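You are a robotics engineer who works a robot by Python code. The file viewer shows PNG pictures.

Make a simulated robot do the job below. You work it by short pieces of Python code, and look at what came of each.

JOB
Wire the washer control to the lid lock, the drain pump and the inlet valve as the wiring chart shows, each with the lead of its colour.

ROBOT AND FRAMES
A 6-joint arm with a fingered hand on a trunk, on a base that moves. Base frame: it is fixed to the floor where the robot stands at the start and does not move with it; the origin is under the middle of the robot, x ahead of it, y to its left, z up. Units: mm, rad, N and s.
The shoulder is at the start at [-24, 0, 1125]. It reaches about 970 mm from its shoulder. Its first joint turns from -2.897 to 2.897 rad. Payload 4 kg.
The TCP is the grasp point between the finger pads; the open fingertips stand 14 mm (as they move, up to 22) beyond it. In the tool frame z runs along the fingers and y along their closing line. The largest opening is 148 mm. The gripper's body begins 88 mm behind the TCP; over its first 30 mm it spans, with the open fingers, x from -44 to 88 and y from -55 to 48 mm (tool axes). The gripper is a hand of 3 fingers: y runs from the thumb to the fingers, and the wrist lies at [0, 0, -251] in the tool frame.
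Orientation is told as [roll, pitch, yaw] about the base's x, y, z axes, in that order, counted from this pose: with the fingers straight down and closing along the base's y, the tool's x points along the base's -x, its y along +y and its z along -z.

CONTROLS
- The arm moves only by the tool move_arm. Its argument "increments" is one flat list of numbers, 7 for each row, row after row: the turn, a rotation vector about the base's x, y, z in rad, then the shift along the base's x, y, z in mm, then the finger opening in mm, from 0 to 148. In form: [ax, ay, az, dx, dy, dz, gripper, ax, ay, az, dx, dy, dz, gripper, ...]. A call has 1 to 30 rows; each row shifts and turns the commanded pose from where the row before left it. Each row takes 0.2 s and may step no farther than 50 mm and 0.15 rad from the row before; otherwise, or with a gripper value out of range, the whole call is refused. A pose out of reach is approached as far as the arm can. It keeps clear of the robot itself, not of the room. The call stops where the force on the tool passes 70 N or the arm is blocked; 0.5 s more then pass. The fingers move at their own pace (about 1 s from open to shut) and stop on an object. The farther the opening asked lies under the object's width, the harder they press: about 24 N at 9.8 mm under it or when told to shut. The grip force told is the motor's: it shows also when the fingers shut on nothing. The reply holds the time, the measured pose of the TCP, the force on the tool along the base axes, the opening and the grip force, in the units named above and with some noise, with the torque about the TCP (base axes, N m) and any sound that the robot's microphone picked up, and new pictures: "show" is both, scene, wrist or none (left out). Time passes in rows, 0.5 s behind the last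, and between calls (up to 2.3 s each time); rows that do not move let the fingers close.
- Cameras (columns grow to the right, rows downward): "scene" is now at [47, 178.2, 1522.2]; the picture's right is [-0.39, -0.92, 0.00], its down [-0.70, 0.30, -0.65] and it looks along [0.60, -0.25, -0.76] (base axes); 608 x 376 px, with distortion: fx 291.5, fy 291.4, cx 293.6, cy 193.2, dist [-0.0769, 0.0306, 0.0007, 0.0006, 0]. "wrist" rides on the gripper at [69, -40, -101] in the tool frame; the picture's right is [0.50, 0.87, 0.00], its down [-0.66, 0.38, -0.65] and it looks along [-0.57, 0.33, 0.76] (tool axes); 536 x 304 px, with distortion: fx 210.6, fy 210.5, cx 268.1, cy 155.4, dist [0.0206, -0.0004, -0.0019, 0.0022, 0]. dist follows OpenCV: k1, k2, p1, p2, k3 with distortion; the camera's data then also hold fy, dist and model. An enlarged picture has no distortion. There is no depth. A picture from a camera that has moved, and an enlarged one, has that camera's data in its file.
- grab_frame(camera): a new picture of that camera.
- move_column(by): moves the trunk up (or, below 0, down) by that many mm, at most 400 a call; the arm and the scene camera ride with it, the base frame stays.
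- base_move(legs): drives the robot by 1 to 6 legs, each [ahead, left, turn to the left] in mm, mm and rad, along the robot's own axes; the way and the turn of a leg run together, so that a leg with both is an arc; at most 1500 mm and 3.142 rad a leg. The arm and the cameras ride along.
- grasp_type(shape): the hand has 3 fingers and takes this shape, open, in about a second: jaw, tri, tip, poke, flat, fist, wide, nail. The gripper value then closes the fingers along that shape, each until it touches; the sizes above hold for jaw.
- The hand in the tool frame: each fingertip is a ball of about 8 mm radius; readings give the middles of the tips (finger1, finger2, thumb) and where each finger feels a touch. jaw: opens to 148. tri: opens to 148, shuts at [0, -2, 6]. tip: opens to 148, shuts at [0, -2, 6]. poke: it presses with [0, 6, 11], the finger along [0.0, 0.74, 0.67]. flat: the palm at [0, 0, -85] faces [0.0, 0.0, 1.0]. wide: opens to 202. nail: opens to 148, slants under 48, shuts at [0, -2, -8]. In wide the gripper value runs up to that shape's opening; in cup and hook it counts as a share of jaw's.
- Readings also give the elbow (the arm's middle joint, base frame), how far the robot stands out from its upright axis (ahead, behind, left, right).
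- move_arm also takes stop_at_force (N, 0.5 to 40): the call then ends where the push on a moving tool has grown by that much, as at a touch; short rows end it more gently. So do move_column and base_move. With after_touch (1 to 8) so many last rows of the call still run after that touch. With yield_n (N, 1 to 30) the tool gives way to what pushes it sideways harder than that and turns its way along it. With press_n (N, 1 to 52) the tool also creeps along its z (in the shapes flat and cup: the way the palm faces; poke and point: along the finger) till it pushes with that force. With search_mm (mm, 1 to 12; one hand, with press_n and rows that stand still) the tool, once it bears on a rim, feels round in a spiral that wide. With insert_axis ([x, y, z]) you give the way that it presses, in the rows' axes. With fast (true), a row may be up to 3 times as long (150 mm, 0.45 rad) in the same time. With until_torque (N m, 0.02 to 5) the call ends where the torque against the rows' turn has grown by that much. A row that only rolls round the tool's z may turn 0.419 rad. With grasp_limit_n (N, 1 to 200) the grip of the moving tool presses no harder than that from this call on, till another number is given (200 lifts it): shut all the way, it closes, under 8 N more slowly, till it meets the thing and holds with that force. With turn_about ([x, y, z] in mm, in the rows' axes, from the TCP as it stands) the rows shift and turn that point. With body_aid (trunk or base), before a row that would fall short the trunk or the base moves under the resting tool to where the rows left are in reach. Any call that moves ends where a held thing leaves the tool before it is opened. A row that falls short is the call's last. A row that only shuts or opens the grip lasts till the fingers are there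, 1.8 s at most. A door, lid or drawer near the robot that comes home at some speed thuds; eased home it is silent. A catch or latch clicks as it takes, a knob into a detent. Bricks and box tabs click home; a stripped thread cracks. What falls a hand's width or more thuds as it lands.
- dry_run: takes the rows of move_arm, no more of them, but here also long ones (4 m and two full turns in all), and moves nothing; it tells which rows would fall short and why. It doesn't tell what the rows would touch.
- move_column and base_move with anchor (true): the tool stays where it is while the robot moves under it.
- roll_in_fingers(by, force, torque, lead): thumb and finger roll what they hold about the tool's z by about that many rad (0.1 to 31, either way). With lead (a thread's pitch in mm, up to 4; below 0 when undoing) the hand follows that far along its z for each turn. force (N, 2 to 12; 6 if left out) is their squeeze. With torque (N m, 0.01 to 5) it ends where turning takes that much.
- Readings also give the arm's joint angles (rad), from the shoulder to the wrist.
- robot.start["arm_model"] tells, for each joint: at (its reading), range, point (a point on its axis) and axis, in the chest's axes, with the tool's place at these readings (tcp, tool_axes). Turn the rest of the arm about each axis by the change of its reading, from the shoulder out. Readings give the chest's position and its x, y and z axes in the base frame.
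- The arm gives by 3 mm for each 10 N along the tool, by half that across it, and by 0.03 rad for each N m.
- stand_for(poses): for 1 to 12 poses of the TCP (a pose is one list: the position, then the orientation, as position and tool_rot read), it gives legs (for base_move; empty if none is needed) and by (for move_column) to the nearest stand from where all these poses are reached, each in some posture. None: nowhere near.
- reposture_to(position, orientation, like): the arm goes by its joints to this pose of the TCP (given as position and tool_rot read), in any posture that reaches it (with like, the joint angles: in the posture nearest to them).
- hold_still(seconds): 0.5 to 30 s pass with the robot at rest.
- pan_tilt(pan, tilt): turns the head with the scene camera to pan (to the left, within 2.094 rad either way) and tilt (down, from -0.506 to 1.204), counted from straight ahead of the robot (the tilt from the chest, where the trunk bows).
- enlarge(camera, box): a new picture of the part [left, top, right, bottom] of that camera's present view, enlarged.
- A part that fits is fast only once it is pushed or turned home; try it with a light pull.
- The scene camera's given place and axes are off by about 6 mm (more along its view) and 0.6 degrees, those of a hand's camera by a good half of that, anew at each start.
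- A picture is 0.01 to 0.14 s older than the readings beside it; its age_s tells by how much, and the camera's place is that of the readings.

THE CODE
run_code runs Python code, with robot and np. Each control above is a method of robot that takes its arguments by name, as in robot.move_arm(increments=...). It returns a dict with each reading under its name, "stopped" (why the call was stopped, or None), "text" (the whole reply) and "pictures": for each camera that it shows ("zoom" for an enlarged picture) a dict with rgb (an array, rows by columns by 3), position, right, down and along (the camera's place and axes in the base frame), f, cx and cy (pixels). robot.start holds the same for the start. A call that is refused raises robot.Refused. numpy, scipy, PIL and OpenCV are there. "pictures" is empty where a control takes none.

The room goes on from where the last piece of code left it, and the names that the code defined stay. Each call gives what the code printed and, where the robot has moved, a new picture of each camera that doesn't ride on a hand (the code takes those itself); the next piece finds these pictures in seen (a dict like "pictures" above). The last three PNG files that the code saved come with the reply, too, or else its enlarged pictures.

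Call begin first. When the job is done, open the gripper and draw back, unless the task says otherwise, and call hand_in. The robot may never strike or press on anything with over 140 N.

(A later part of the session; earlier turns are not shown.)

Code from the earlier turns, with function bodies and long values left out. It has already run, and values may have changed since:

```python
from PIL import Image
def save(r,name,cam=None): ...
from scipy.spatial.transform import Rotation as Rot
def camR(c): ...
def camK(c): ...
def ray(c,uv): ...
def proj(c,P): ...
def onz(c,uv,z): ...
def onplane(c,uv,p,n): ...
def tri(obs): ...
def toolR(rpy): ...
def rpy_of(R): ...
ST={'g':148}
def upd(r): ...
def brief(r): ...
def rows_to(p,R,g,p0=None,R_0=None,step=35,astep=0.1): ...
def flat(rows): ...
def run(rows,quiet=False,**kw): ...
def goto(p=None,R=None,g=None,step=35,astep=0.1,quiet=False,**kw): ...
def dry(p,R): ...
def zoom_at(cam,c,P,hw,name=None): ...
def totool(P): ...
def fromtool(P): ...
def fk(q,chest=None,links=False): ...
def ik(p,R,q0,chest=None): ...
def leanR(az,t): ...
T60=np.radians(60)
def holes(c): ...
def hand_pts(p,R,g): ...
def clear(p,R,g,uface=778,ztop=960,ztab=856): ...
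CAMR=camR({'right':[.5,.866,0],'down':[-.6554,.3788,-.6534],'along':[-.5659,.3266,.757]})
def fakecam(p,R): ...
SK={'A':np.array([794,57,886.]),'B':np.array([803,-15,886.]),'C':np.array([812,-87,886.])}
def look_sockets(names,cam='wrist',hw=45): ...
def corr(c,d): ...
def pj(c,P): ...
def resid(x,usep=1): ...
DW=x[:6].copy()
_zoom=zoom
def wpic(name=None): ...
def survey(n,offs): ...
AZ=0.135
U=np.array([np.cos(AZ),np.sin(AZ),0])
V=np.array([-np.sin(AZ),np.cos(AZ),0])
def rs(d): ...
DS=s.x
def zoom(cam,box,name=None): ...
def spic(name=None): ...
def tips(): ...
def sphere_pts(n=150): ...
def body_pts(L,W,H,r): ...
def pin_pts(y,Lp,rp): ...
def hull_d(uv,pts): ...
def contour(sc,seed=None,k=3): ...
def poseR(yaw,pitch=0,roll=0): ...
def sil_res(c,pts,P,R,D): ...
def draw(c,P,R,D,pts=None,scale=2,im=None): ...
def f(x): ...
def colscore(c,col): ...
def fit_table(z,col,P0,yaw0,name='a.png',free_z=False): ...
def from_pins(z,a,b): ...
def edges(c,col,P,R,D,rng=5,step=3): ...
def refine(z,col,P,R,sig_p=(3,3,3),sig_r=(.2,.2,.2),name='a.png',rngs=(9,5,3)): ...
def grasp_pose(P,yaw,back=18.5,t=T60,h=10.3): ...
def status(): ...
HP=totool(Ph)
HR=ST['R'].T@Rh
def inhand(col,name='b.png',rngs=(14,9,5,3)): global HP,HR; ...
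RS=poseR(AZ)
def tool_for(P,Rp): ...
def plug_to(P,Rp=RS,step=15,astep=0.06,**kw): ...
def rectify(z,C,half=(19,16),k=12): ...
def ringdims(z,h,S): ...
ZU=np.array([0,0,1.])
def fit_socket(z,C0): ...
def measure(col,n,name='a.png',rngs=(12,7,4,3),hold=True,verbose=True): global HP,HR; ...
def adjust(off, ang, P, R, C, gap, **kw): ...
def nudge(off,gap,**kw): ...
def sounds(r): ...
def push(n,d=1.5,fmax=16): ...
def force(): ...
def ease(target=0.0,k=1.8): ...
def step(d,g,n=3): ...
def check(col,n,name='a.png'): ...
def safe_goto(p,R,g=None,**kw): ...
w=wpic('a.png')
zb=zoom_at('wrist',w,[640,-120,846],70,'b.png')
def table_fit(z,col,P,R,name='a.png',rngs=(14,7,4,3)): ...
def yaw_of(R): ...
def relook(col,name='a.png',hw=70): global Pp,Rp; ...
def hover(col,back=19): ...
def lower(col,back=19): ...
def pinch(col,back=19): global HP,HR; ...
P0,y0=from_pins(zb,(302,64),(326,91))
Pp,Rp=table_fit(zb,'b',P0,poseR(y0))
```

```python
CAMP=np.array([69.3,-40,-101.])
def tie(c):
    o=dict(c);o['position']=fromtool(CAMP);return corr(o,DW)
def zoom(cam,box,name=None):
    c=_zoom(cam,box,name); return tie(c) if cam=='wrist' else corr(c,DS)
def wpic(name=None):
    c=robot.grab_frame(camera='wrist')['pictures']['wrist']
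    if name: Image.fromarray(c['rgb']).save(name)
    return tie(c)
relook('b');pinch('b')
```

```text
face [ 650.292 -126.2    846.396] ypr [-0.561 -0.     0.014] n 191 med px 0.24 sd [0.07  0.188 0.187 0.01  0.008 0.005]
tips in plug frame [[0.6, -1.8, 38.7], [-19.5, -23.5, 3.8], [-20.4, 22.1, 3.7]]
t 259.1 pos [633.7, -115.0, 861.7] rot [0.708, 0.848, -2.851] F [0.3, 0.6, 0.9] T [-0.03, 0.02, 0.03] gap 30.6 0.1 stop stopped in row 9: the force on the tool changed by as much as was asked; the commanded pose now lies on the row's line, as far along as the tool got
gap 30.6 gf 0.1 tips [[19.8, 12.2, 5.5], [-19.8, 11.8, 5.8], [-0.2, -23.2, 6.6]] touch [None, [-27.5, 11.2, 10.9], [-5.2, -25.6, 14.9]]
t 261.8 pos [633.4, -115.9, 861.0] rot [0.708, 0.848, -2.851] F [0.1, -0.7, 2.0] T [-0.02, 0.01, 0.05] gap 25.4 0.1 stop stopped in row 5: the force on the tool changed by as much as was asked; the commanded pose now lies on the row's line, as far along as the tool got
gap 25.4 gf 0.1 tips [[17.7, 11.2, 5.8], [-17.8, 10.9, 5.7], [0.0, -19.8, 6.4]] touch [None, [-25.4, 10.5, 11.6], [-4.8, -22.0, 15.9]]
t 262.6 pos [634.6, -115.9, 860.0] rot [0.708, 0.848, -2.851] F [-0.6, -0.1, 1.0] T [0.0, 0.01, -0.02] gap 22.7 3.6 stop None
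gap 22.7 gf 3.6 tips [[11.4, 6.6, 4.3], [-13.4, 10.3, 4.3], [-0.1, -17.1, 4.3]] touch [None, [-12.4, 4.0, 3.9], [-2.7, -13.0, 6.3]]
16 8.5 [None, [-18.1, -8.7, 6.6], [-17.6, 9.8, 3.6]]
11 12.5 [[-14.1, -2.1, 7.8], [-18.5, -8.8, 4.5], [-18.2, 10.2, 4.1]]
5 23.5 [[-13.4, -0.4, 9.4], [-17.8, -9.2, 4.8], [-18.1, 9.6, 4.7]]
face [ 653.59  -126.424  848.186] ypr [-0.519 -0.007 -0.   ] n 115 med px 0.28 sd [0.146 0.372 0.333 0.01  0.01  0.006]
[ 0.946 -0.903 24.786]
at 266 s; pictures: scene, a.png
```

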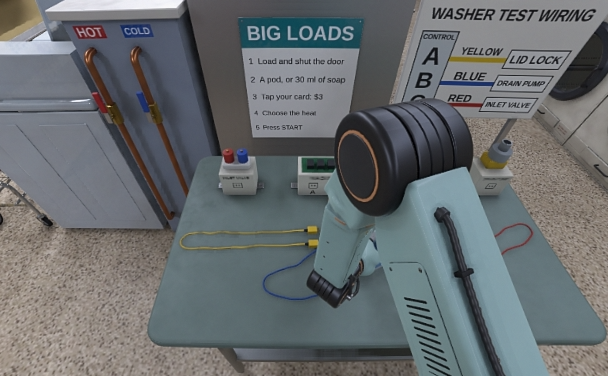

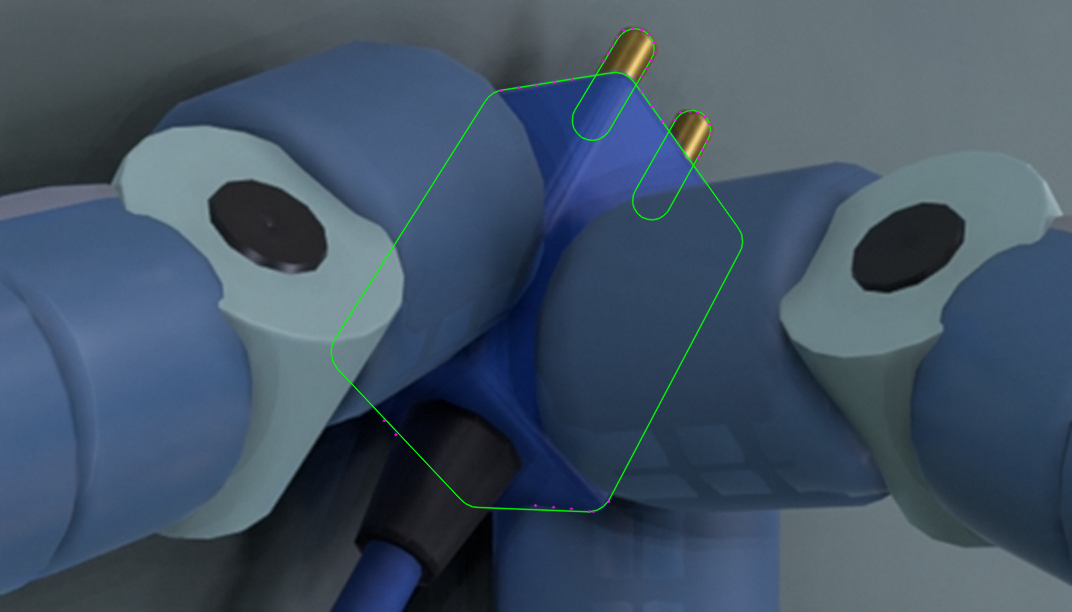

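```python
r=run([[0,0,0,0,0,4,5]]*5);status()
z,P,R=inhand('b',name='a.png')
def UV(u,v,z): return U*u+V*v+ZU*z
def carry(P,az,step=15,**kw):
    p,R=tool_for(P,poseR(az));return safe_goto(p,R,step=step,astep=0.06,**kw)
print([ (n,(SK[n]@RS).round()) for n in SK],P@RS)
carry(P+[0,0,35],yaw_of(R))
carry(UV(730,-300,900),-0.3)
carry(UV(745,-480,900),0.0)
carry(SK['pump']-U*40+ZU*5,AZ);status()
CUR='pump';off,ang,P,R,C=measure('b',CUR,name='b.png')
```

```text
t 267.6 pos [633.2, -115.3, 878.6] rot [0.709, 0.849, -2.852] F [0.0, -0.9, -0.3] T [-0.01, -0.03, 0.03] gap 17.6 16.4 stop None
gap 17.6 gf 16.4 tips [[1.5, 1.6, -1.0], [-14.2, 8.2, 4.0], [-0.5, -16.2, 5.0]] touch [[-2.8, -0.4, 6.3], [-10.9, 4.3, 5.2], [-1.9, -12.2, 5.0]]
face [ 652.281 -125.33   865.134] ypr [-0.528  0.045  0.005] n 113 med px 0.35 sd [0.127 0.318 0.307 0.01  0.011 0.006]
in tool [ 0.157 -1.856 25.296]
[('A', array([794., -44., 884.])), ('B', array([ 794., -118.,  884.])), ('C', array([ 794., -192.,  884.])), ('valve', array([792., 182., 885.])), ('lock', array([ 795., -397.,  885.])), ('pump', array([ 796., -587.,  884.]))] [ 629.478 -211.98   865.134]
t 269.1 pos [633.6, -115.1, 911.1] rot [0.766, 0.877, -2.805] F [0.0, 0.5, -0.3] T [0.04, -0.01, -0.01] gap 17.6 18.5 stop None
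t 271.4 pos [742.5, -196.0, 912.2] rot [0.76, 0.875, -2.587] F [0.9, -0.2, -0.2] T [0.0, 0.01, -0.03] gap 17.5 18.7 stop None
t 274.4 pos [780.1, -373.9, 914.0] rot [0.762, 0.869, -2.286] F [0.3, 0.0, 0.5] T [0.02, 0.02, -0.04] gap 17.5 21.8 stop None
t 276.4 pos [806.5, -484.1, 899.0] rot [0.775, 0.88, -2.142] F [-0.3, 0.0, -0.3] T [0.0, -0.04, 0.01] gap 17.4 24.1 stop None
gap 17.4 gf 24.1 tips [[0.5, 0.7, -0.8], [-13.1, 7.9, 4.2], [-0.5, -16.2, 5.0]] touch [[-4.9, 0.8, 5.4], [-10.9, 3.6, 3.0], [-1.6, -12.4, 5.1]]
face [ 828.669 -480.763  885.667] ypr [ 0.091  0.047 -0.02 ] n 93 med px 0.32 sd [0.329 0.202 0.31  0.014 0.007 0.007]
socket dev [ 1.696 -1.208  0.273] [17, 17, 21, 21] | tip offset u,v,z [-32.709   0.154   1.148] ypr [-0.044  0.047 -0.02 ] HP [-1.099 -1.582 25.879] F [0.45, -0.01, -0.24]
at 277 s; pictures: scene, a.png, b.png
```

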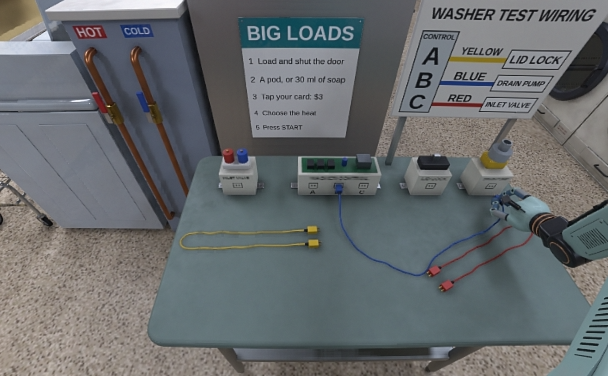

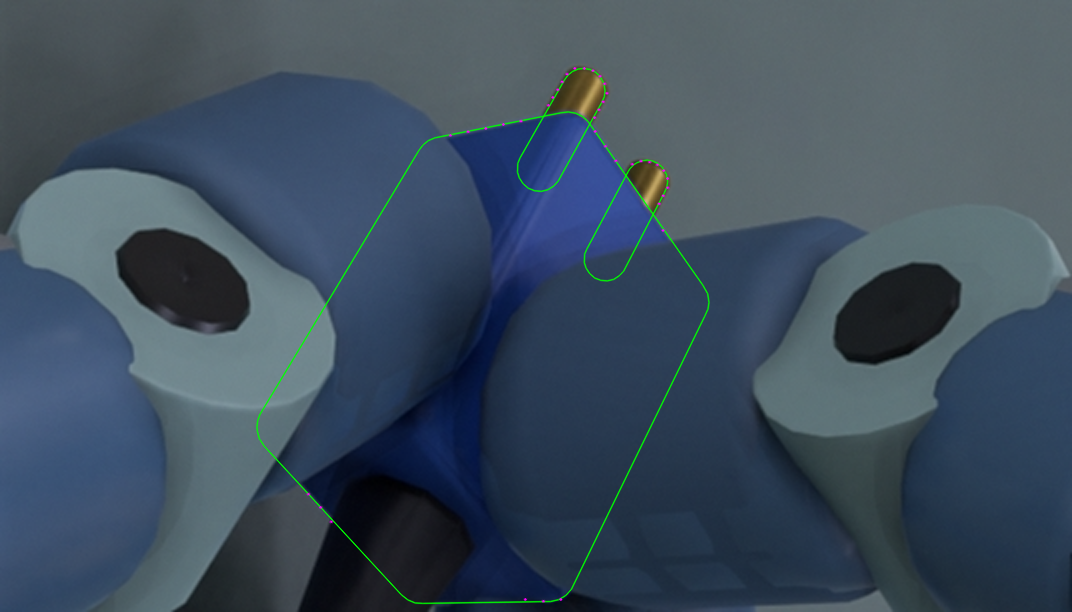

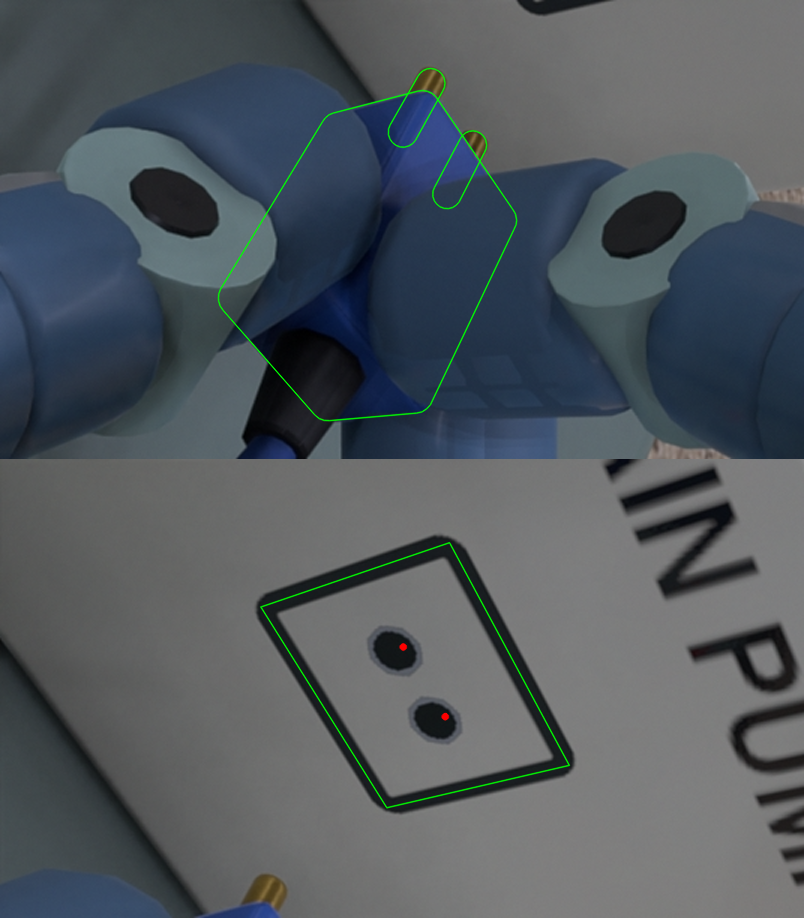

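```python
adjust(off,ang,P,R,C,12)
off,ang,P,R,C=measure('b',CUR,name='a.png')
if abs(ang).max()>0.025:
    adjust(off,ang,P,R,C,9);off,ang,P,R,C=measure('b',CUR,name='a.png')
nudge(off,4)
off,ang,P,R,C=measure('b',CUR,name='b.png')
```

```text
t 278.4 pos [826.1, -484.5, 897.5] rot [0.804, 0.925, -2.07] F [-0.4, 0.3, 0.3] T [0.0, 0.03, -0.04] gap 17.7 24.3 stop None
face [ 848.443 -479.979  885.119] ypr [ 0.146 -0.009  0.006] n 96 med px 0.45 sd [0.341 0.176 0.295 0.014 0.007 0.007]
socket dev [ 0.722 -1.263  1.322] [17, 17, 17, 14] | tip offset u,v,z [-12.018  -1.196   0.046] ypr [ 0.011 -0.009  0.006] HP [-1.136 -1.584 26.071] F [-0.02, 0.15, -0.06]
t 280.0 pos [833.6, -481.8, 897.3] rot [0.804, 0.925, -2.068] F [-0.4, 0.4, 0.0] T [0.04, -0.02, -0.05] gap 17.6 24.0 stop None
face [ 855.908 -477.646  884.909] ypr [0.144 0.006 0.001] n 91 med px 0.41 sd [0.356 0.179 0.31  0.014 0.008 0.007]
socket dev [ 0.479 -0.889  1.393] [14, 0, 13, 10] | tip offset u,v,z [-4.063 -0.283 -0.369] ypr [0.009 0.006 0.001] HP [-1.299 -1.621 25.987] F [-0.01, 0.19, 0.03]
at 281 s; pictures: scene, a.png, b.png
```

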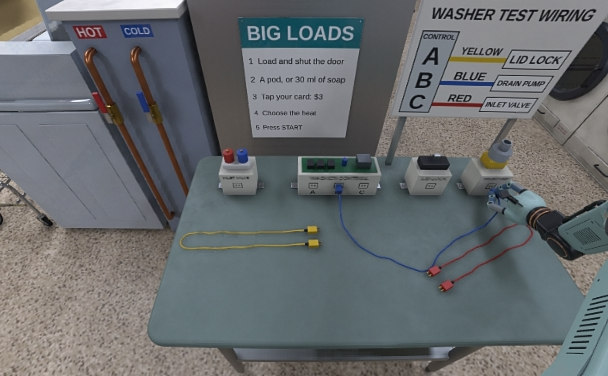

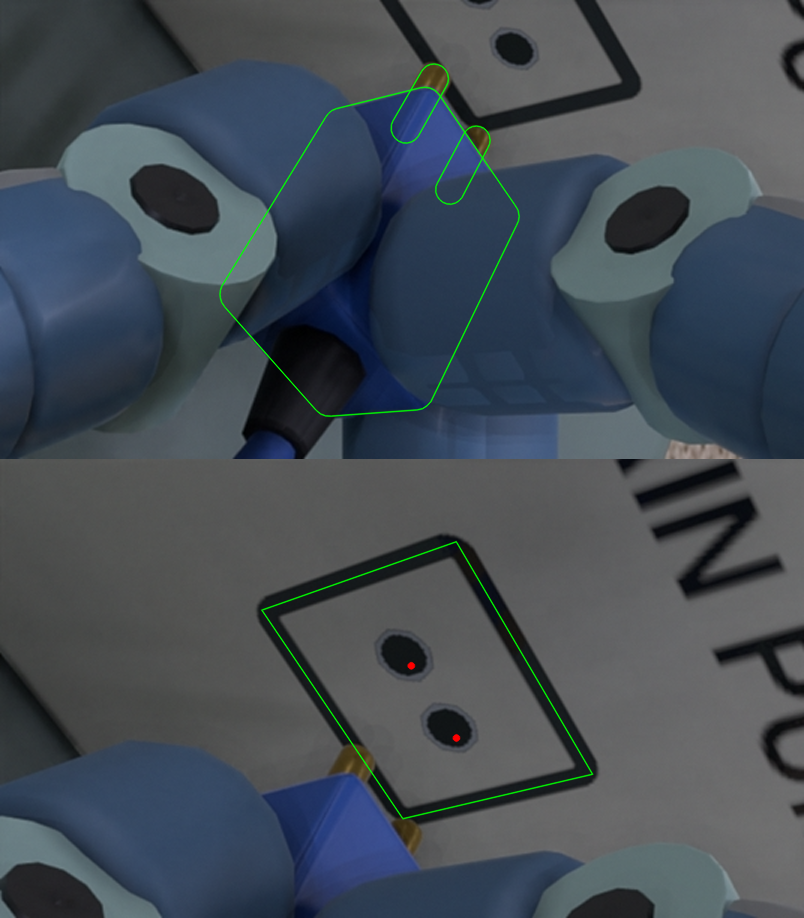

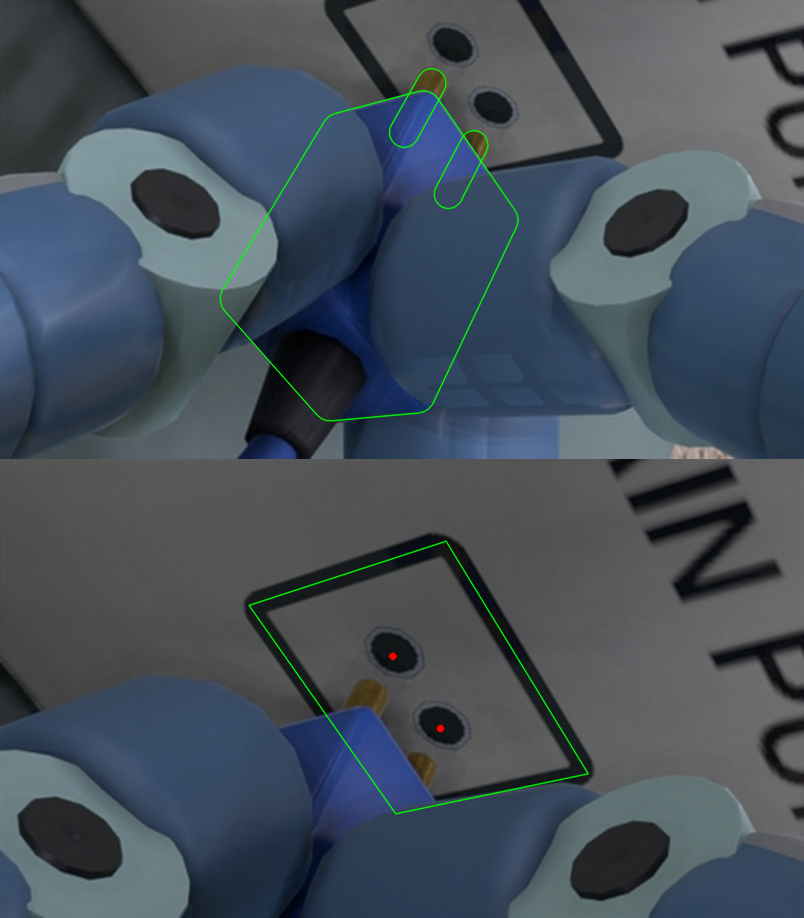

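```python
def enter(off,col):
    run([[0,0,0,*(RS@np.array([1.5,-off[1],-off[2]])),ST['g']]],quiet=True)
    n=int(round(-off[0]-1.5+3));r=run([[0,0,0,*(U*1.0),ST['g']]]*n,stop_at_force=6)
    return measure(col,CUR,name='a.png')
off,ang,P,R,C=enter(off,'b')
```

```text
t 282.9 pos [841.1, -481.3, 897.6] rot [0.804, 0.925, -2.07] F [-0.8, -0.5, 0.3] T [-0.01, 0.02, -0.01] gap 17.6 24.5 stop None
face [ 862.89  -476.878  884.877] ypr [ 0.131  0.034 -0.007] n 90 med px 0.43 sd [0.352 0.179 0.309 0.014 0.007 0.007]
socket dev [ 1.611 -1.005  1.241] [14, 0, 18, 2] | tip offset u,v,z [ 1.821 -0.456 -0.501] ypr [-0.004  0.034 -0.007] HP [-1.575 -1.975 25.407] F [-2.42, -0.35, -0.09]
at 283 s; pictures: scene, a.png
```

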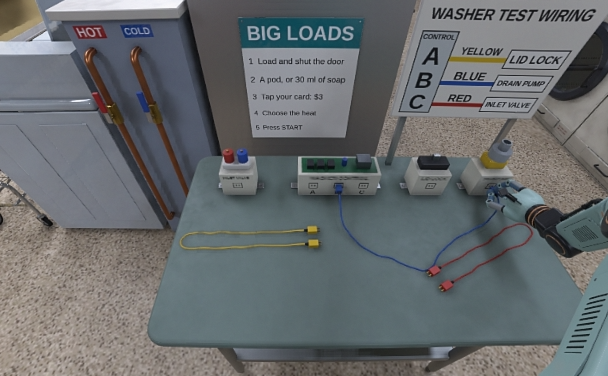

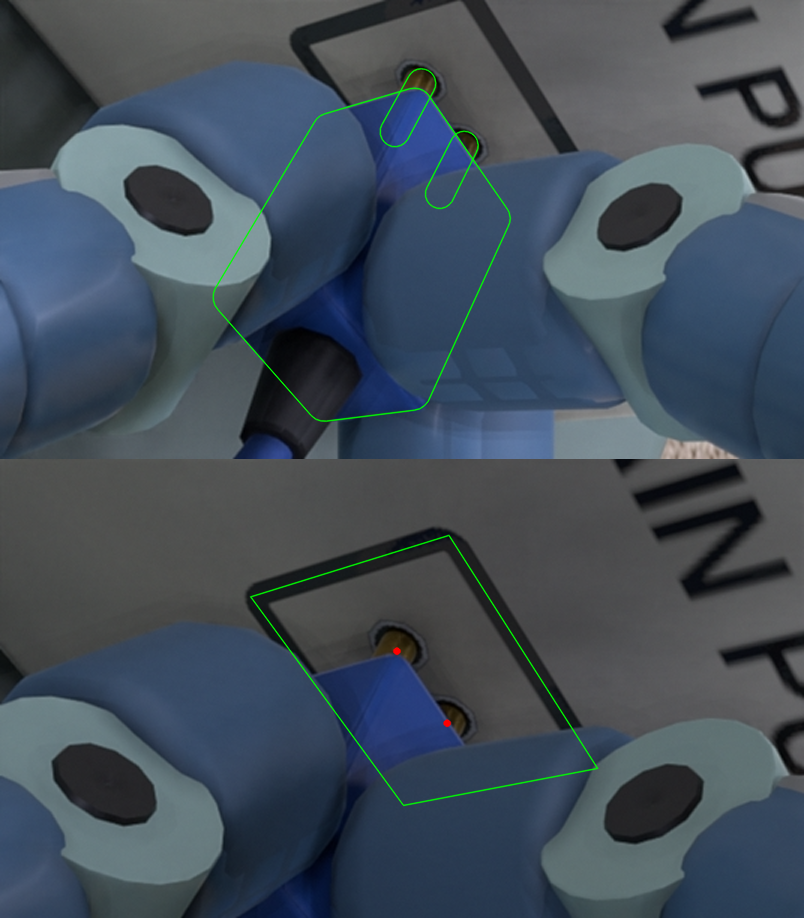

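```python
def home(fmax=20,nmax=14):
    snapped=None
    for i in range(nmax):
        r=run([[0,0,0,*(U*1.5),ST['g']]]+[[0,0,0,0,0,0,ST['g']]]*2,quiet=True)
        F=np.array(r.get('mean force',r['wrist_force']))@RS;s=sounds(r)
        print(i,'u %.1f'%((ST['p']-SK[CUR])@U),'F',F.round(1),r['stopped'],s)
        if s and snapped is None: snapped=i
        if -F[0]>fmax or r['stopped'] or (snapped is not None and i>=snapped+2): break
    return snapped
sn=home()
w=wpic();zoom_at('wrist',w,SK[CUR]-U*10,60,'a.png');status()
```

```text
0 u -26.8 F [-3.3  0.1  0.1] None []
1 u -26.7 F [-5.3  0.2 -0.2] None []
2 u -25.8 F [-6.6  0.8 -0.1] None []
3 u -24.2 F [-8.1  0.5 -0.2] None []
4 u -24.3 F [-10.5   0.4   0.6] None []
5 u -21.4 F [-11.8  -0.2   0.2] None []
6 u -22.2 F [-10.2   0.9  -0.3] None []
7 u -19.9 F [-10.8   0.7   0.1] None ['heard: snap']
8 u -19.8 F [-11.2   1.8  -1.1] None []
9 u -19.5 F [-15.8   2.4  -0.9] None []
gap 18.3 gf 23.7 tips [[0.5, 0.2, -0.9], [-13.1, 7.9, 4.2], [-0.5, -16.2, 5.0]] touch [[-5.7, -0.1, 3.6], [-11.0, 3.6, 4.4], [-3.2, -12.2, 5.3]]
at 294 s; pictures: scene, a.png
```

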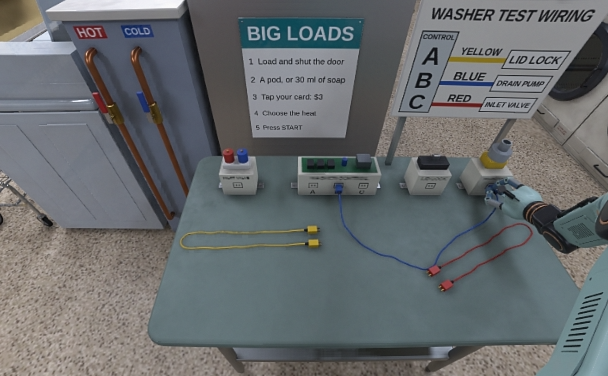

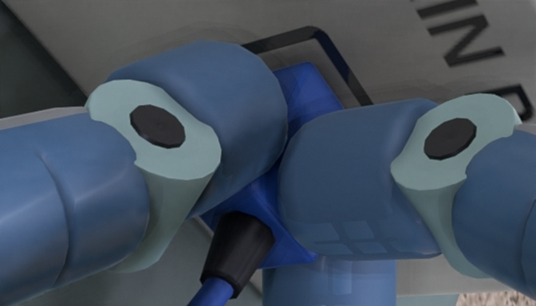

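```python
def ease(target=0.0,k=2.6,tol=0.8):
    log=[]
    for i in range(8):
        F=force();e=target-F[0];log.append(F.round(1).tolist())
        if sounds(ST['r']): print(sounds(ST['r']))
        if abs(e)<tol: break
        d=-U*np.clip(e/k,-3.5,3.5)+V*np.clip(F[1]/5,-.4,.4)+ZU*np.clip(F[2]/6,-.3,.3)
        r=run([[0,0,0,*d,ST['g']]],quiet=True)
        if sounds(r): print(sounds(r))
    print('ease',log)
def release(col):
    ease(0,tol=1.5);ease(3);ease(0)
    step([0,0,0],15);step([0,0,0],20);step(-U*1.0,24)
    step(-U*2.5,28);step(-U*7+ZU*2,32);step(-U*8+ZU*12,40)
    goto(ST['p']-U*25+ZU*12,g=80,step=10,quiet=True)
    check(col,CUR);wpic('b.png')
release('b')
```

```text
ease [[-15.3, 1.9, -1.1], [-10.5, 0.1, -1.4], [-4.2, 0.8, -1.1], [1.1, -2.3, 0.6]]
ease [[1.3, -2.5, 0.5], [2.3, -0.9, 0.3]]
ease [[2.5, -1.1, 0.3], [-0.2, -0.4, -1.6]]
g 15 u -21.4 F [-0.3 -0.4 -0.9] gf 7.8 [[3.5, 1.6, -0.5], [-13.5, 9.1, 4.4], [0.7, -17.2, 6.7]] [None, [-10.6, 4.3, 5.2], [-2.0, -12.3, 5.2]] [] None
g 20 u -21.3 F [-0.5 -0.1  0.3] gf 0.1 [[4.3, 3.3, 0.8], [-14.9, 9.4, 4.9], [0.3, -17.5, 5.8]] [None, [-11.8, 4.3, 5.0], [-3.2, -12.1, 6.5]] [] None
g 24 u -22.1 F [ 0.1 -0.5 -0.1] gf 0.0 [[5.4, 4.4, 0.3], [-15.4, 9.7, 5.4], [0.0, -20.6, 6.6]] None [] None
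g 28 u -24.6 F [ 0.1  0.1 -0.3] gf 0.0 [[18.6, 11.2, 6.2], [-18.8, 11.4, 4.1], [0.2, -19.8, 5.8]] None [] None
g 32 u -31.4 F [ 0.  -0.3  0. ] gf 0.1 [[20.5, 12.2, 6.0], [-20.6, 11.7, 5.7], [-0.6, -24.1, 5.6]] None [] None
g 40 u -39.0 F [ 0.3 -0.2 -0.1] gf 0.1 [[24.3, 14.1, 6.3], [-23.5, 13.9, 5.6], [0.1, -27.6, 6.0]] None [] None
face [ 869.501 -476.508  885.251] ypr [0.136 0.014 0.007] n 142 med px 0.13 sd [0.335 0.099 0.236 0.01  0.009 0.006]
socket dev [ 0.844 -1.581  1.846] [10, 5, 4, 3] face offset [ 0.383 -0.37  -0.43 ] ypr [0.001 0.014 0.007]
at 312 s; pictures: scene, a.png, b.png
```

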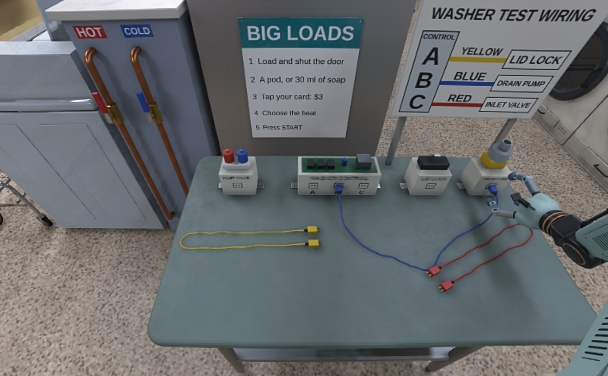

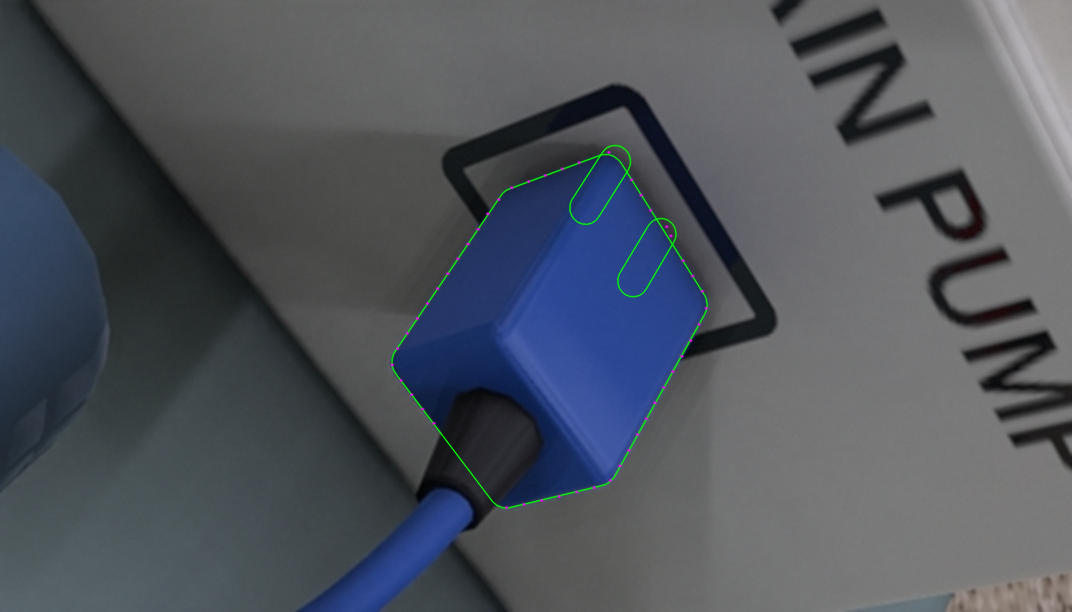

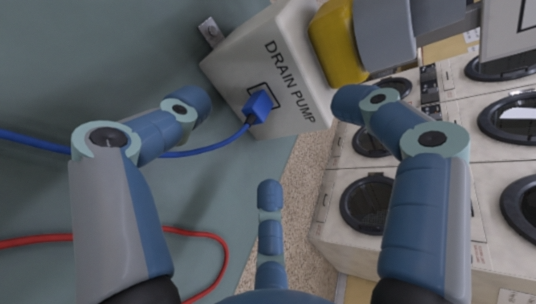

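```python
safe_goto(UV(720,-560,980),leanR(AZ,T60),g=60,quiet=True)
safe_goto(UV(690,-150,990),leanR(-0.3,T60),quiet=True)
safe_goto(UV(660,-40,960),leanR(-1.397,T60),quiet=True)
Pp=np.array([665.,39,846.6]);Rp=poseR(-1.397)
pg,Rg=grasp_pose(Pp,-1.397);safe_goto(pg+[0,0,42],Rg)
print(ST['r']['joint angles'])
w=wpic('b.png');zb=zoom_at('wrist',w,Pp-10*Rp[:,0],70,'a.png')
```

```text
t 319.4 pos [661.7, 59.7, 902.2] rot [0.714, 0.851, 2.601] F [-0.2, 0.6, -0.5] T [-0.03, -0.01, 0.02] gap 60.4 0.0 stop None
[-0.628, 1.112, 0.0, 1.04, 2.272, -1.658, 0.379]
at 319 s; pictures: scene, b.png, a.png
```

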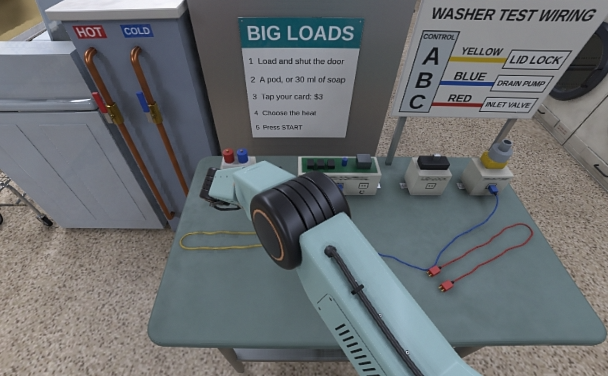

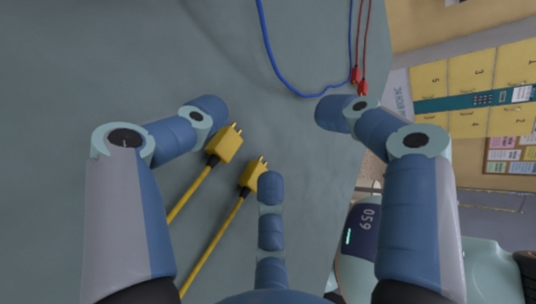

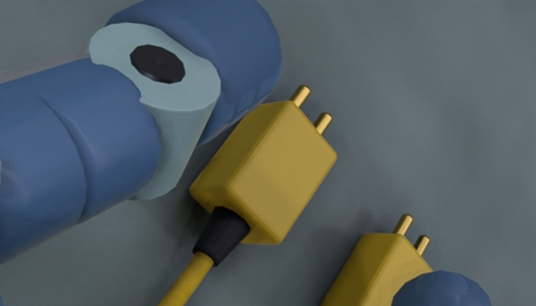

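```python
P0,y0=from_pins(zb,(305,90),(326,117));Pp,Rp=table_fit(zb,'y',P0,poseR(y0))
hover('y')
def lower_behind(col,back=19,extra=14,side=0):
    pg,Rg=grasp_pose(Pp,yaw_of(Rp),back=back);f_=poseR(yaw_of(Rp))[:,0];l_=poseR(yaw_of(Rp))[:,1]
    goto(pg+[0,0,20]-f_*extra+l_*side,Rg,g=34,step=8,quiet=True)
    r=run([[0,0,0,0,0,-2,34]]*8,stop_at_force=2.5);status();relook(col)
    if r['stopped']: return r
    pg,Rg=grasp_pose(Pp,yaw_of(Rp),back=back);d=pg-ST['p'];d[2]=0
    r=run([[0,0,0,*(d/7),40]]*7,stop_at_force=4);status();relook(col);return r
lower_behind('y');wpic('b.png')
```

```text
face [662.884  39.47  847.447] ypr [-1.399  0.012  0.004] n 176 med px 0.22 sd [0.104 0.165 0.24  0.008 0.012 0.005]
face [662.436  37.48  848.062] ypr [-1.393  0.006  0.006] n 123 med px 0.02 sd [0.213 0.353 0.419 0.009 0.013 0.007]
tips in plug frame [[-2.3, 0.3, 56.7], [-23.0, -23.8, 20.4], [-23.7, 24.4, 20.8]]
t 325.0 pos [658.4, 70.6, 864.3] rot [0.713, 0.849, 2.603] F [0.2, 0.1, 0.0] T [0.0, 0.0, 0.02] gap 33.4 0.1 stop None
gap 33.4 gf 0.1 tips [[21.2, 12.7, 5.9], [-22.6, 12.3, 5.6], [0.3, -24.9, 6.2]] touch None
face [663.76   37.563 845.428] ypr [-1.393  0.002  0.006] n 156 med px 0.23 sd [0.115 0.236 0.22  0.006 0.012 0.005]
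tips in plug frame [[-16.0, 0.1, 37.3], [-35.4, -21.4, 4.4], [-34.1, 22.3, 5.2]]
t 326.8 pos [659.0, 56.0, 867.2] rot [0.713, 0.849, 2.603] F [-0.2, 0.3, 0.8] T [-0.03, 0.05, 0.03] gap 39.8 0.0 stop None
gap 39.8 gf 0.0 tips [[23.6, 14.3, 5.8], [-23.5, 13.7, 5.9], [0.3, -28.0, 6.2]] touch None
face [662.526  37.374 848.549] ypr [-1.391  0.003  0.009] n 191 med px 0.21 sd [0.093 0.154 0.168 0.006 0.011 0.004]
tips in plug frame [[-0.1, -0.8, 39.6], [-20.7, -23.7, 4.0], [-20.3, 24.3, 3.7]]
at 327 s; pictures: scene, a.png, b.png
```

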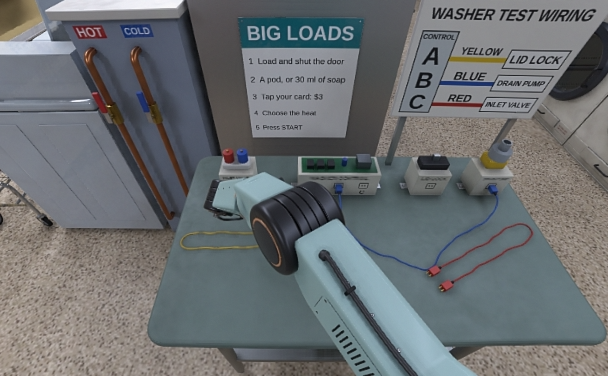

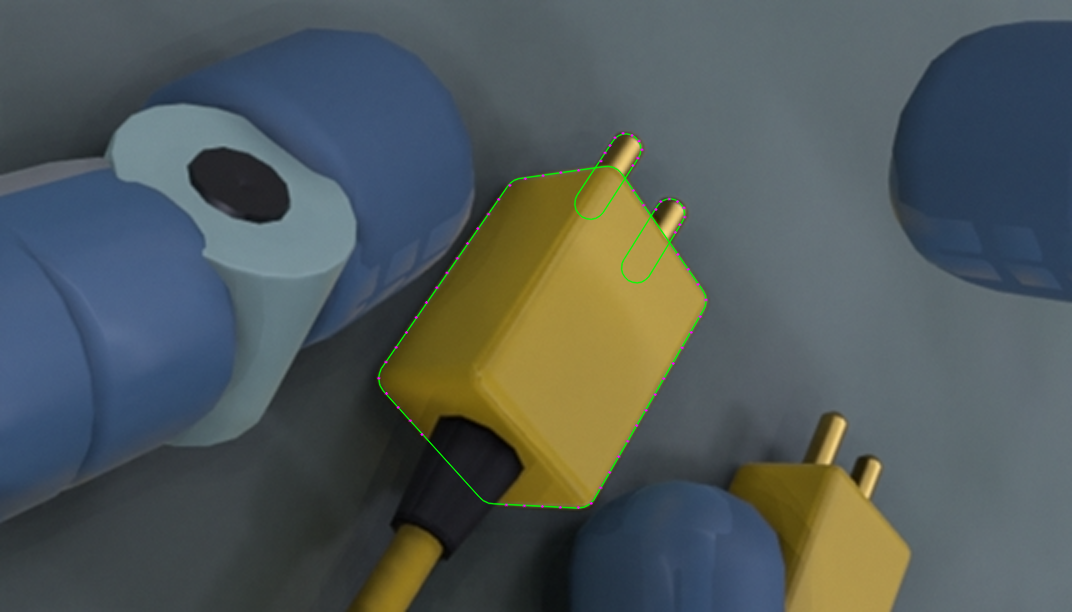

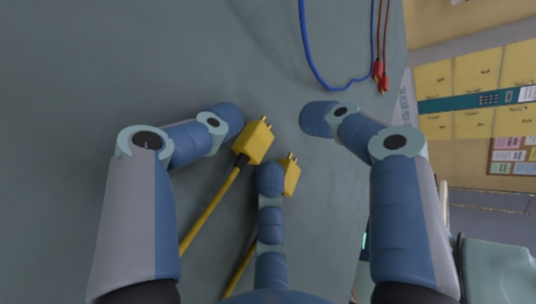

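```python
pinch('y',back=18)
r=run([[0,0,0,0,0,4,5]]*5);status()
z,P,R=inhand('y',name='b.png')
```

```text
t 330.8 pos [660.7, 55.2, 860.3] rot [0.713, 0.849, 2.603] F [0.5, 0.0, 1.0] T [-0.01, -0.01, 0.03] gap 30.5 0.1 stop stopped in row 10: the force on the tool changed by as much as was asked; the commanded pose now lies on the row's line, as far along as the tool got
gap 30.5 gf 0.1 tips [[21.2, 12.4, 6.4], [-19.6, 12.4, 6.2], [0.0, -22.4, 6.0]] touch [None, None, [-5.4, -24.8, 15.0]]
t 333.1 pos [658.8, 56.2, 861.2] rot [0.713, 0.849, 2.603] F [0.3, 0.2, 0.9] T [0.04, 0.01, -0.01] gap 24.9 0.1 stop stopped in row 4: the force on the tool changed by as much as was asked; the commanded pose now lies on the row's line, as far along as the tool got
gap 24.9 gf 0.1 tips [[18.5, 11.4, 5.9], [-18.1, 10.4, 5.6], [-0.8, -19.1, 5.8]] touch [None, None, [-5.0, -22.2, 15.1]]
t 334.2 pos [659.9, 56.0, 859.3] rot [0.713, 0.849, 2.603] F [-0.4, -0.3, 0.4] T [-0.03, -0.02, -0.01] gap 20.1 2.3 stop None
gap 20.1 gf 2.3 tips [[10.9, 6.1, 3.0], [-15.4, 9.5, 4.8], [-0.4, -17.4, 5.8]] touch [None, [-11.6, 4.0, 5.2], [-3.5, -11.4, 5.5]]
16 4.0 [None, [-17.7, -9.2, 0.1], [-18.2, 9.3, 0.5]]
11 12.0 [[-15.5, -3.8, 5.6], [-18.1, -8.8, 1.8], [-19.4, 8.8, 1.7]]
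5 16.7 [[-14.3, -1.7, 6.5], [-17.5, -8.8, 2.9], [-17.5, 9.7, 2.4]]
face [663.423  37.811 847.205] ypr [-1.372  0.033 -0.006] n 118 med px 0.22 sd [0.155 0.255 0.257 0.007 0.012 0.006]
[-0.957 -0.853 22.226]
t 339.4 pos [660.1, 54.4, 879.6] rot [0.713, 0.849, 2.603] F [-1.0, 0.1, -0.7] T [0.01, 0.01, 0.0] gap 17.5 17.3 stop None
gap 17.5 gf 17.3 tips [[0.7, 1.4, -1.5], [-13.4, 9.6, 5.0], [-0.1, -15.4, 4.6]] touch [[-2.6, 0.0, 6.5], [-11.8, 5.0, 5.5], [-1.7, -11.5, 4.4]]
face [663.462  35.745 867.462] ypr [-1.375  0.03   0.001] n 110 med px 0.45 sd [0.16  0.28  0.275 0.006 0.014 0.006]
in tool [-0.897 -0.468 22.335]
at 340 s; pictures: scene, a.png, b.png
```

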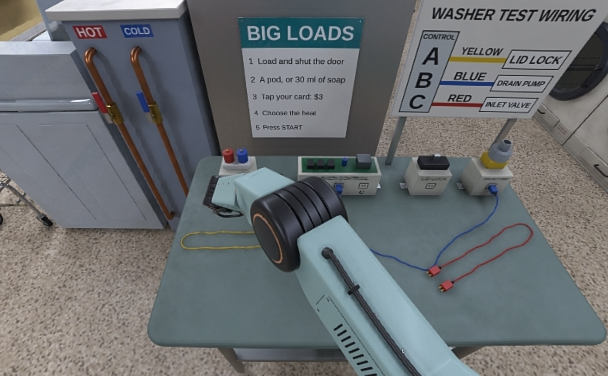

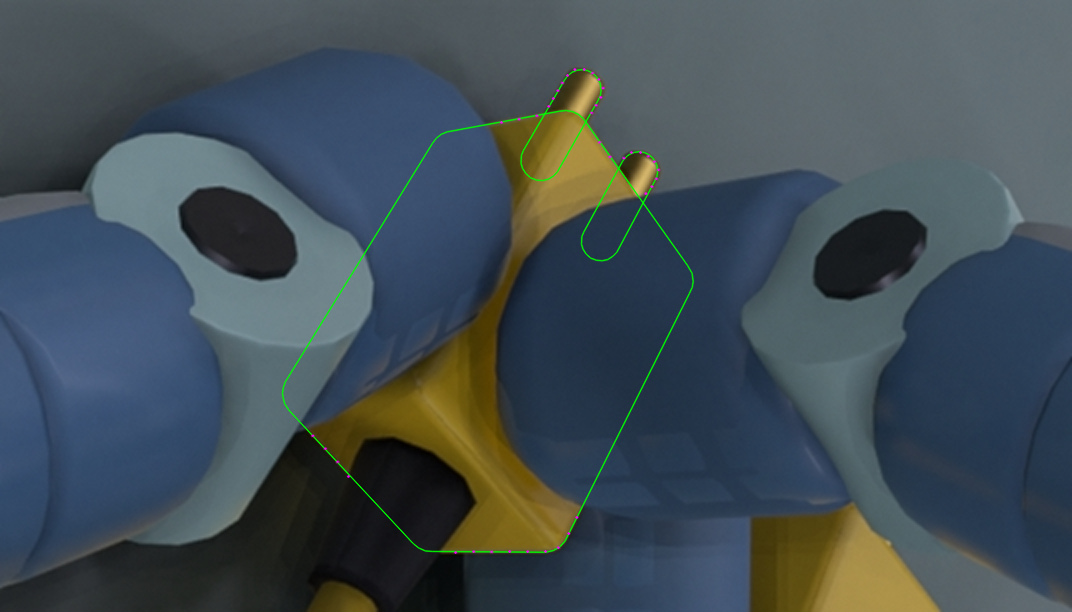

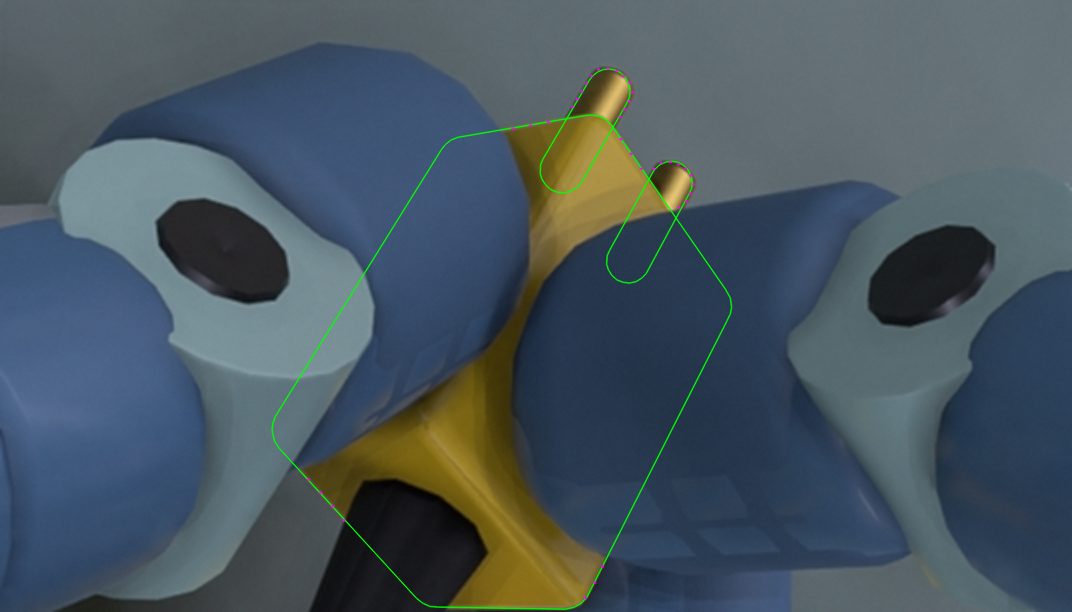

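```python
carry(P+[0,0,35],yaw_of(R),quiet=True)
carry(UV(710,-45,900),-0.7,quiet=True)
CUR='A';carry(SK[CUR]-U*40+ZU*4,AZ);status()
def approach(col):
    off,ang,P,R,C=measure(col,CUR,name='a.png')
    adjust(off,ang,P,R,C,12,quiet=True)
    off,ang,P,R,C=measure(col,CUR,name='a.png')
    if abs(ang).max()>0.025:
        adjust(off,ang,P,R,C,10,quiet=True);off,ang,P,R,C=measure(col,CUR,name='a.png')
    nudge(off,4,quiet=True)
    return measure(col,CUR,name='b.png')
off,ang,P,R,C=approach('y')
```

```text
t 347.0 pos [733.4, 56.6, 897.5] rot [0.743, 0.872, -2.142] F [0.8, -0.5, -1.0] T [0.03, -0.04, -0.01] gap 17.3 24.4 stop None
gap 17.3 gf 24.4 tips [[-0.1, 1.3, -1.3], [-13.4, 9.6, 5.0], [-0.1, -15.4, 4.6]] touch [[-3.1, -1.7, 5.9], [-10.9, 5.6, 5.3], [-2.1, -11.1, 5.0]]
face [752.087  59.086 884.862] ypr [0.122 0.048 0.007] n 103 med px 0.24 sd [0.281 0.183 0.28  0.012 0.007 0.007]
socket dev [-0.126  0.135 -0.538] [17, 17, 21, 21] | tip offset u,v,z [-32.249   0.638   0.492] ypr [-0.013  0.048  0.007] HP [-1.866 -1.262 22.501] F [0.17, 0.07, -0.28]
face [772.105  60.376 883.902] ypr [ 0.132 -0.014 -0.012] n 106 med px 0.28 sd [0.306 0.191 0.272 0.013 0.007 0.007]
socket dev [-0.324  0.196  0.165] [17, 17, 21, 17] | tip offset u,v,z [-12.032  -0.751  -0.627] ypr [-0.003 -0.014 -0.012] HP [-1.557 -1.137 22.483] F [0.23, -0.05, -0.14]
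face [779.232  63.117 885.041] ypr [ 0.129 -0.011 -0.015] n 106 med px 0.26 sd [0.293 0.184 0.261 0.012 0.007 0.007]
socket dev [-0.665  0.815  1.155] [17, 0, 21, 11] | tip offset u,v,z [-4.259  0.357 -0.504] ypr [-0.006 -0.011 -0.015] HP [-1.776 -1.122 22.248] F [-0.02, 0.05, -0.47]
at 351 s; pictures: scene, a.png, b.png
```

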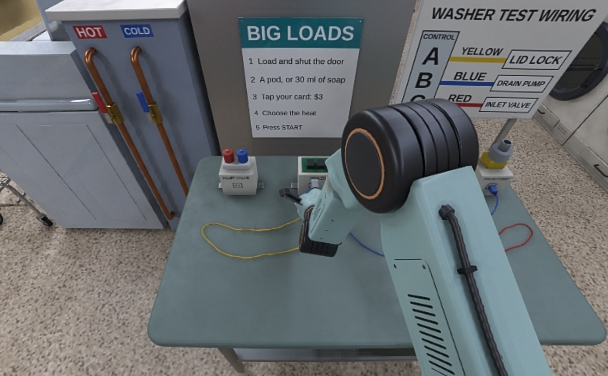

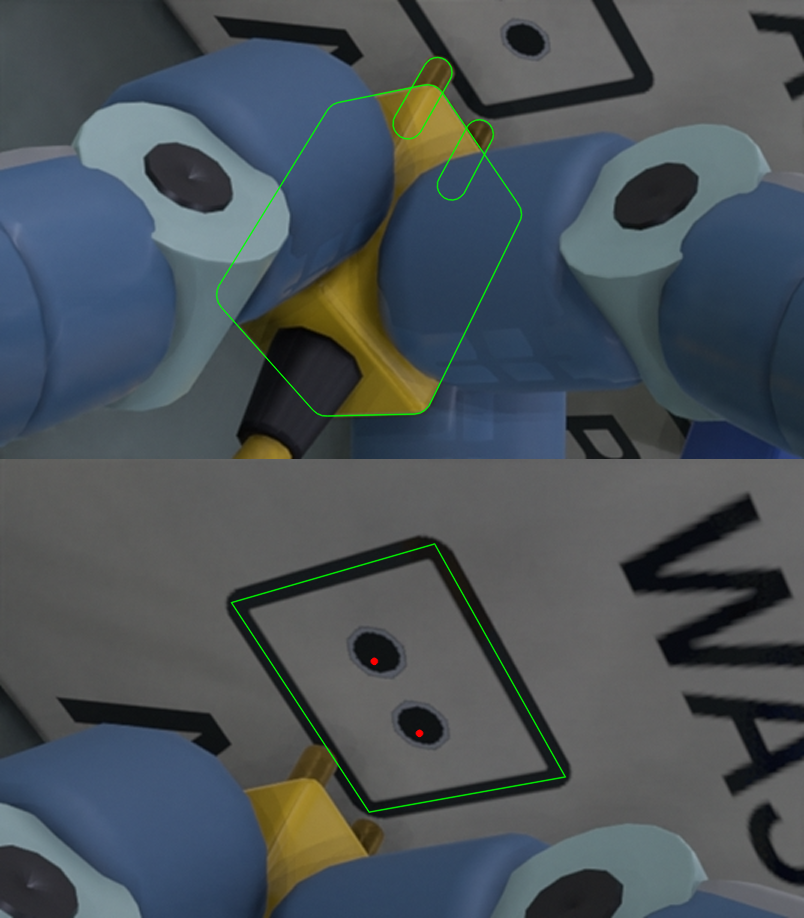

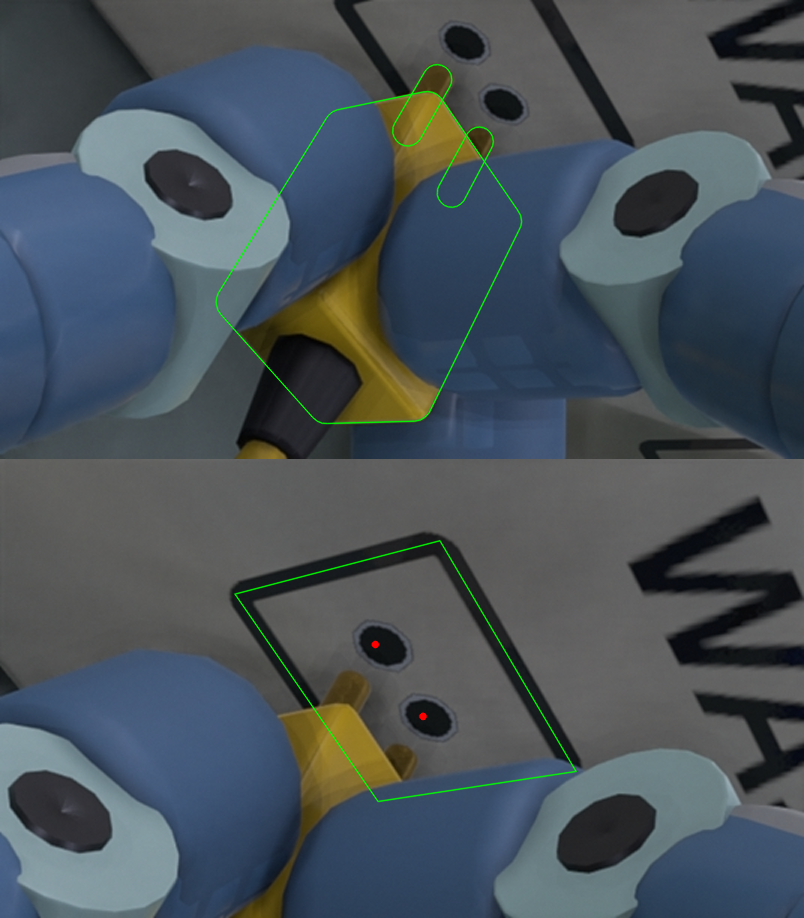

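```python
def insert(off,col):
    off,ang,P,R,C=enter(off,col);F=force()
    if off[0]>1.2 and abs(off[1])<1.2 and abs(off[2])<1.4 and -F[0]<4:
        sn=home();w=wpic();zoom_at('wrist',w,SK[CUR]-U*10,60,'c.png');return sn
    print('not in?',off,F)
sn=insert(off,'y')
```

```text
t 353.3 pos [767.6, 61.5, 897.3] rot [0.816, 0.891, -2.08] F [-2.3, 0.3, -1.4] T [0.03, 0.03, 0.02] gap 17.1 23.9 stop None
face [786.12   64.225 885.267] ypr [0.112 0.061 0.   ] n 93 med px 0.33 sd [0.332 0.208 0.307 0.015 0.006 0.008]
socket dev [0.832 0.966 0.349] [17, 0, 15, 0] | tip offset u,v,z [ 1.2    0.228 -0.106] ypr [-0.023  0.061  0.   ] HP [-2.218 -1.879 21.979] F [-2.09, 0.45, -0.33]
0 u -24.9 F [-4.5 -0.3 -0.5] None []
1 u -24.2 F [-5.5 -0.1 -0.2] None []
2 u -23.7 F [-7.   0.1 -0.2] None []
3 u -22.0 F [-9.1 -0.3  0.8] None []
4 u -22.2 F [-10.5  -0.1   0.7] None []
5 u -19.4 F [-9.2 -0.5  0.5] None []
6 u -18.5 F [-9.1 -0.5  0.1] None ['heard: snap']
7 u -18.7 F [-10.   -0.4   0.2] None []
8 u -18.2 F [-14.9  -0.9   0. ] None []
at 364 s; pictures: scene, a.png, c.png
```

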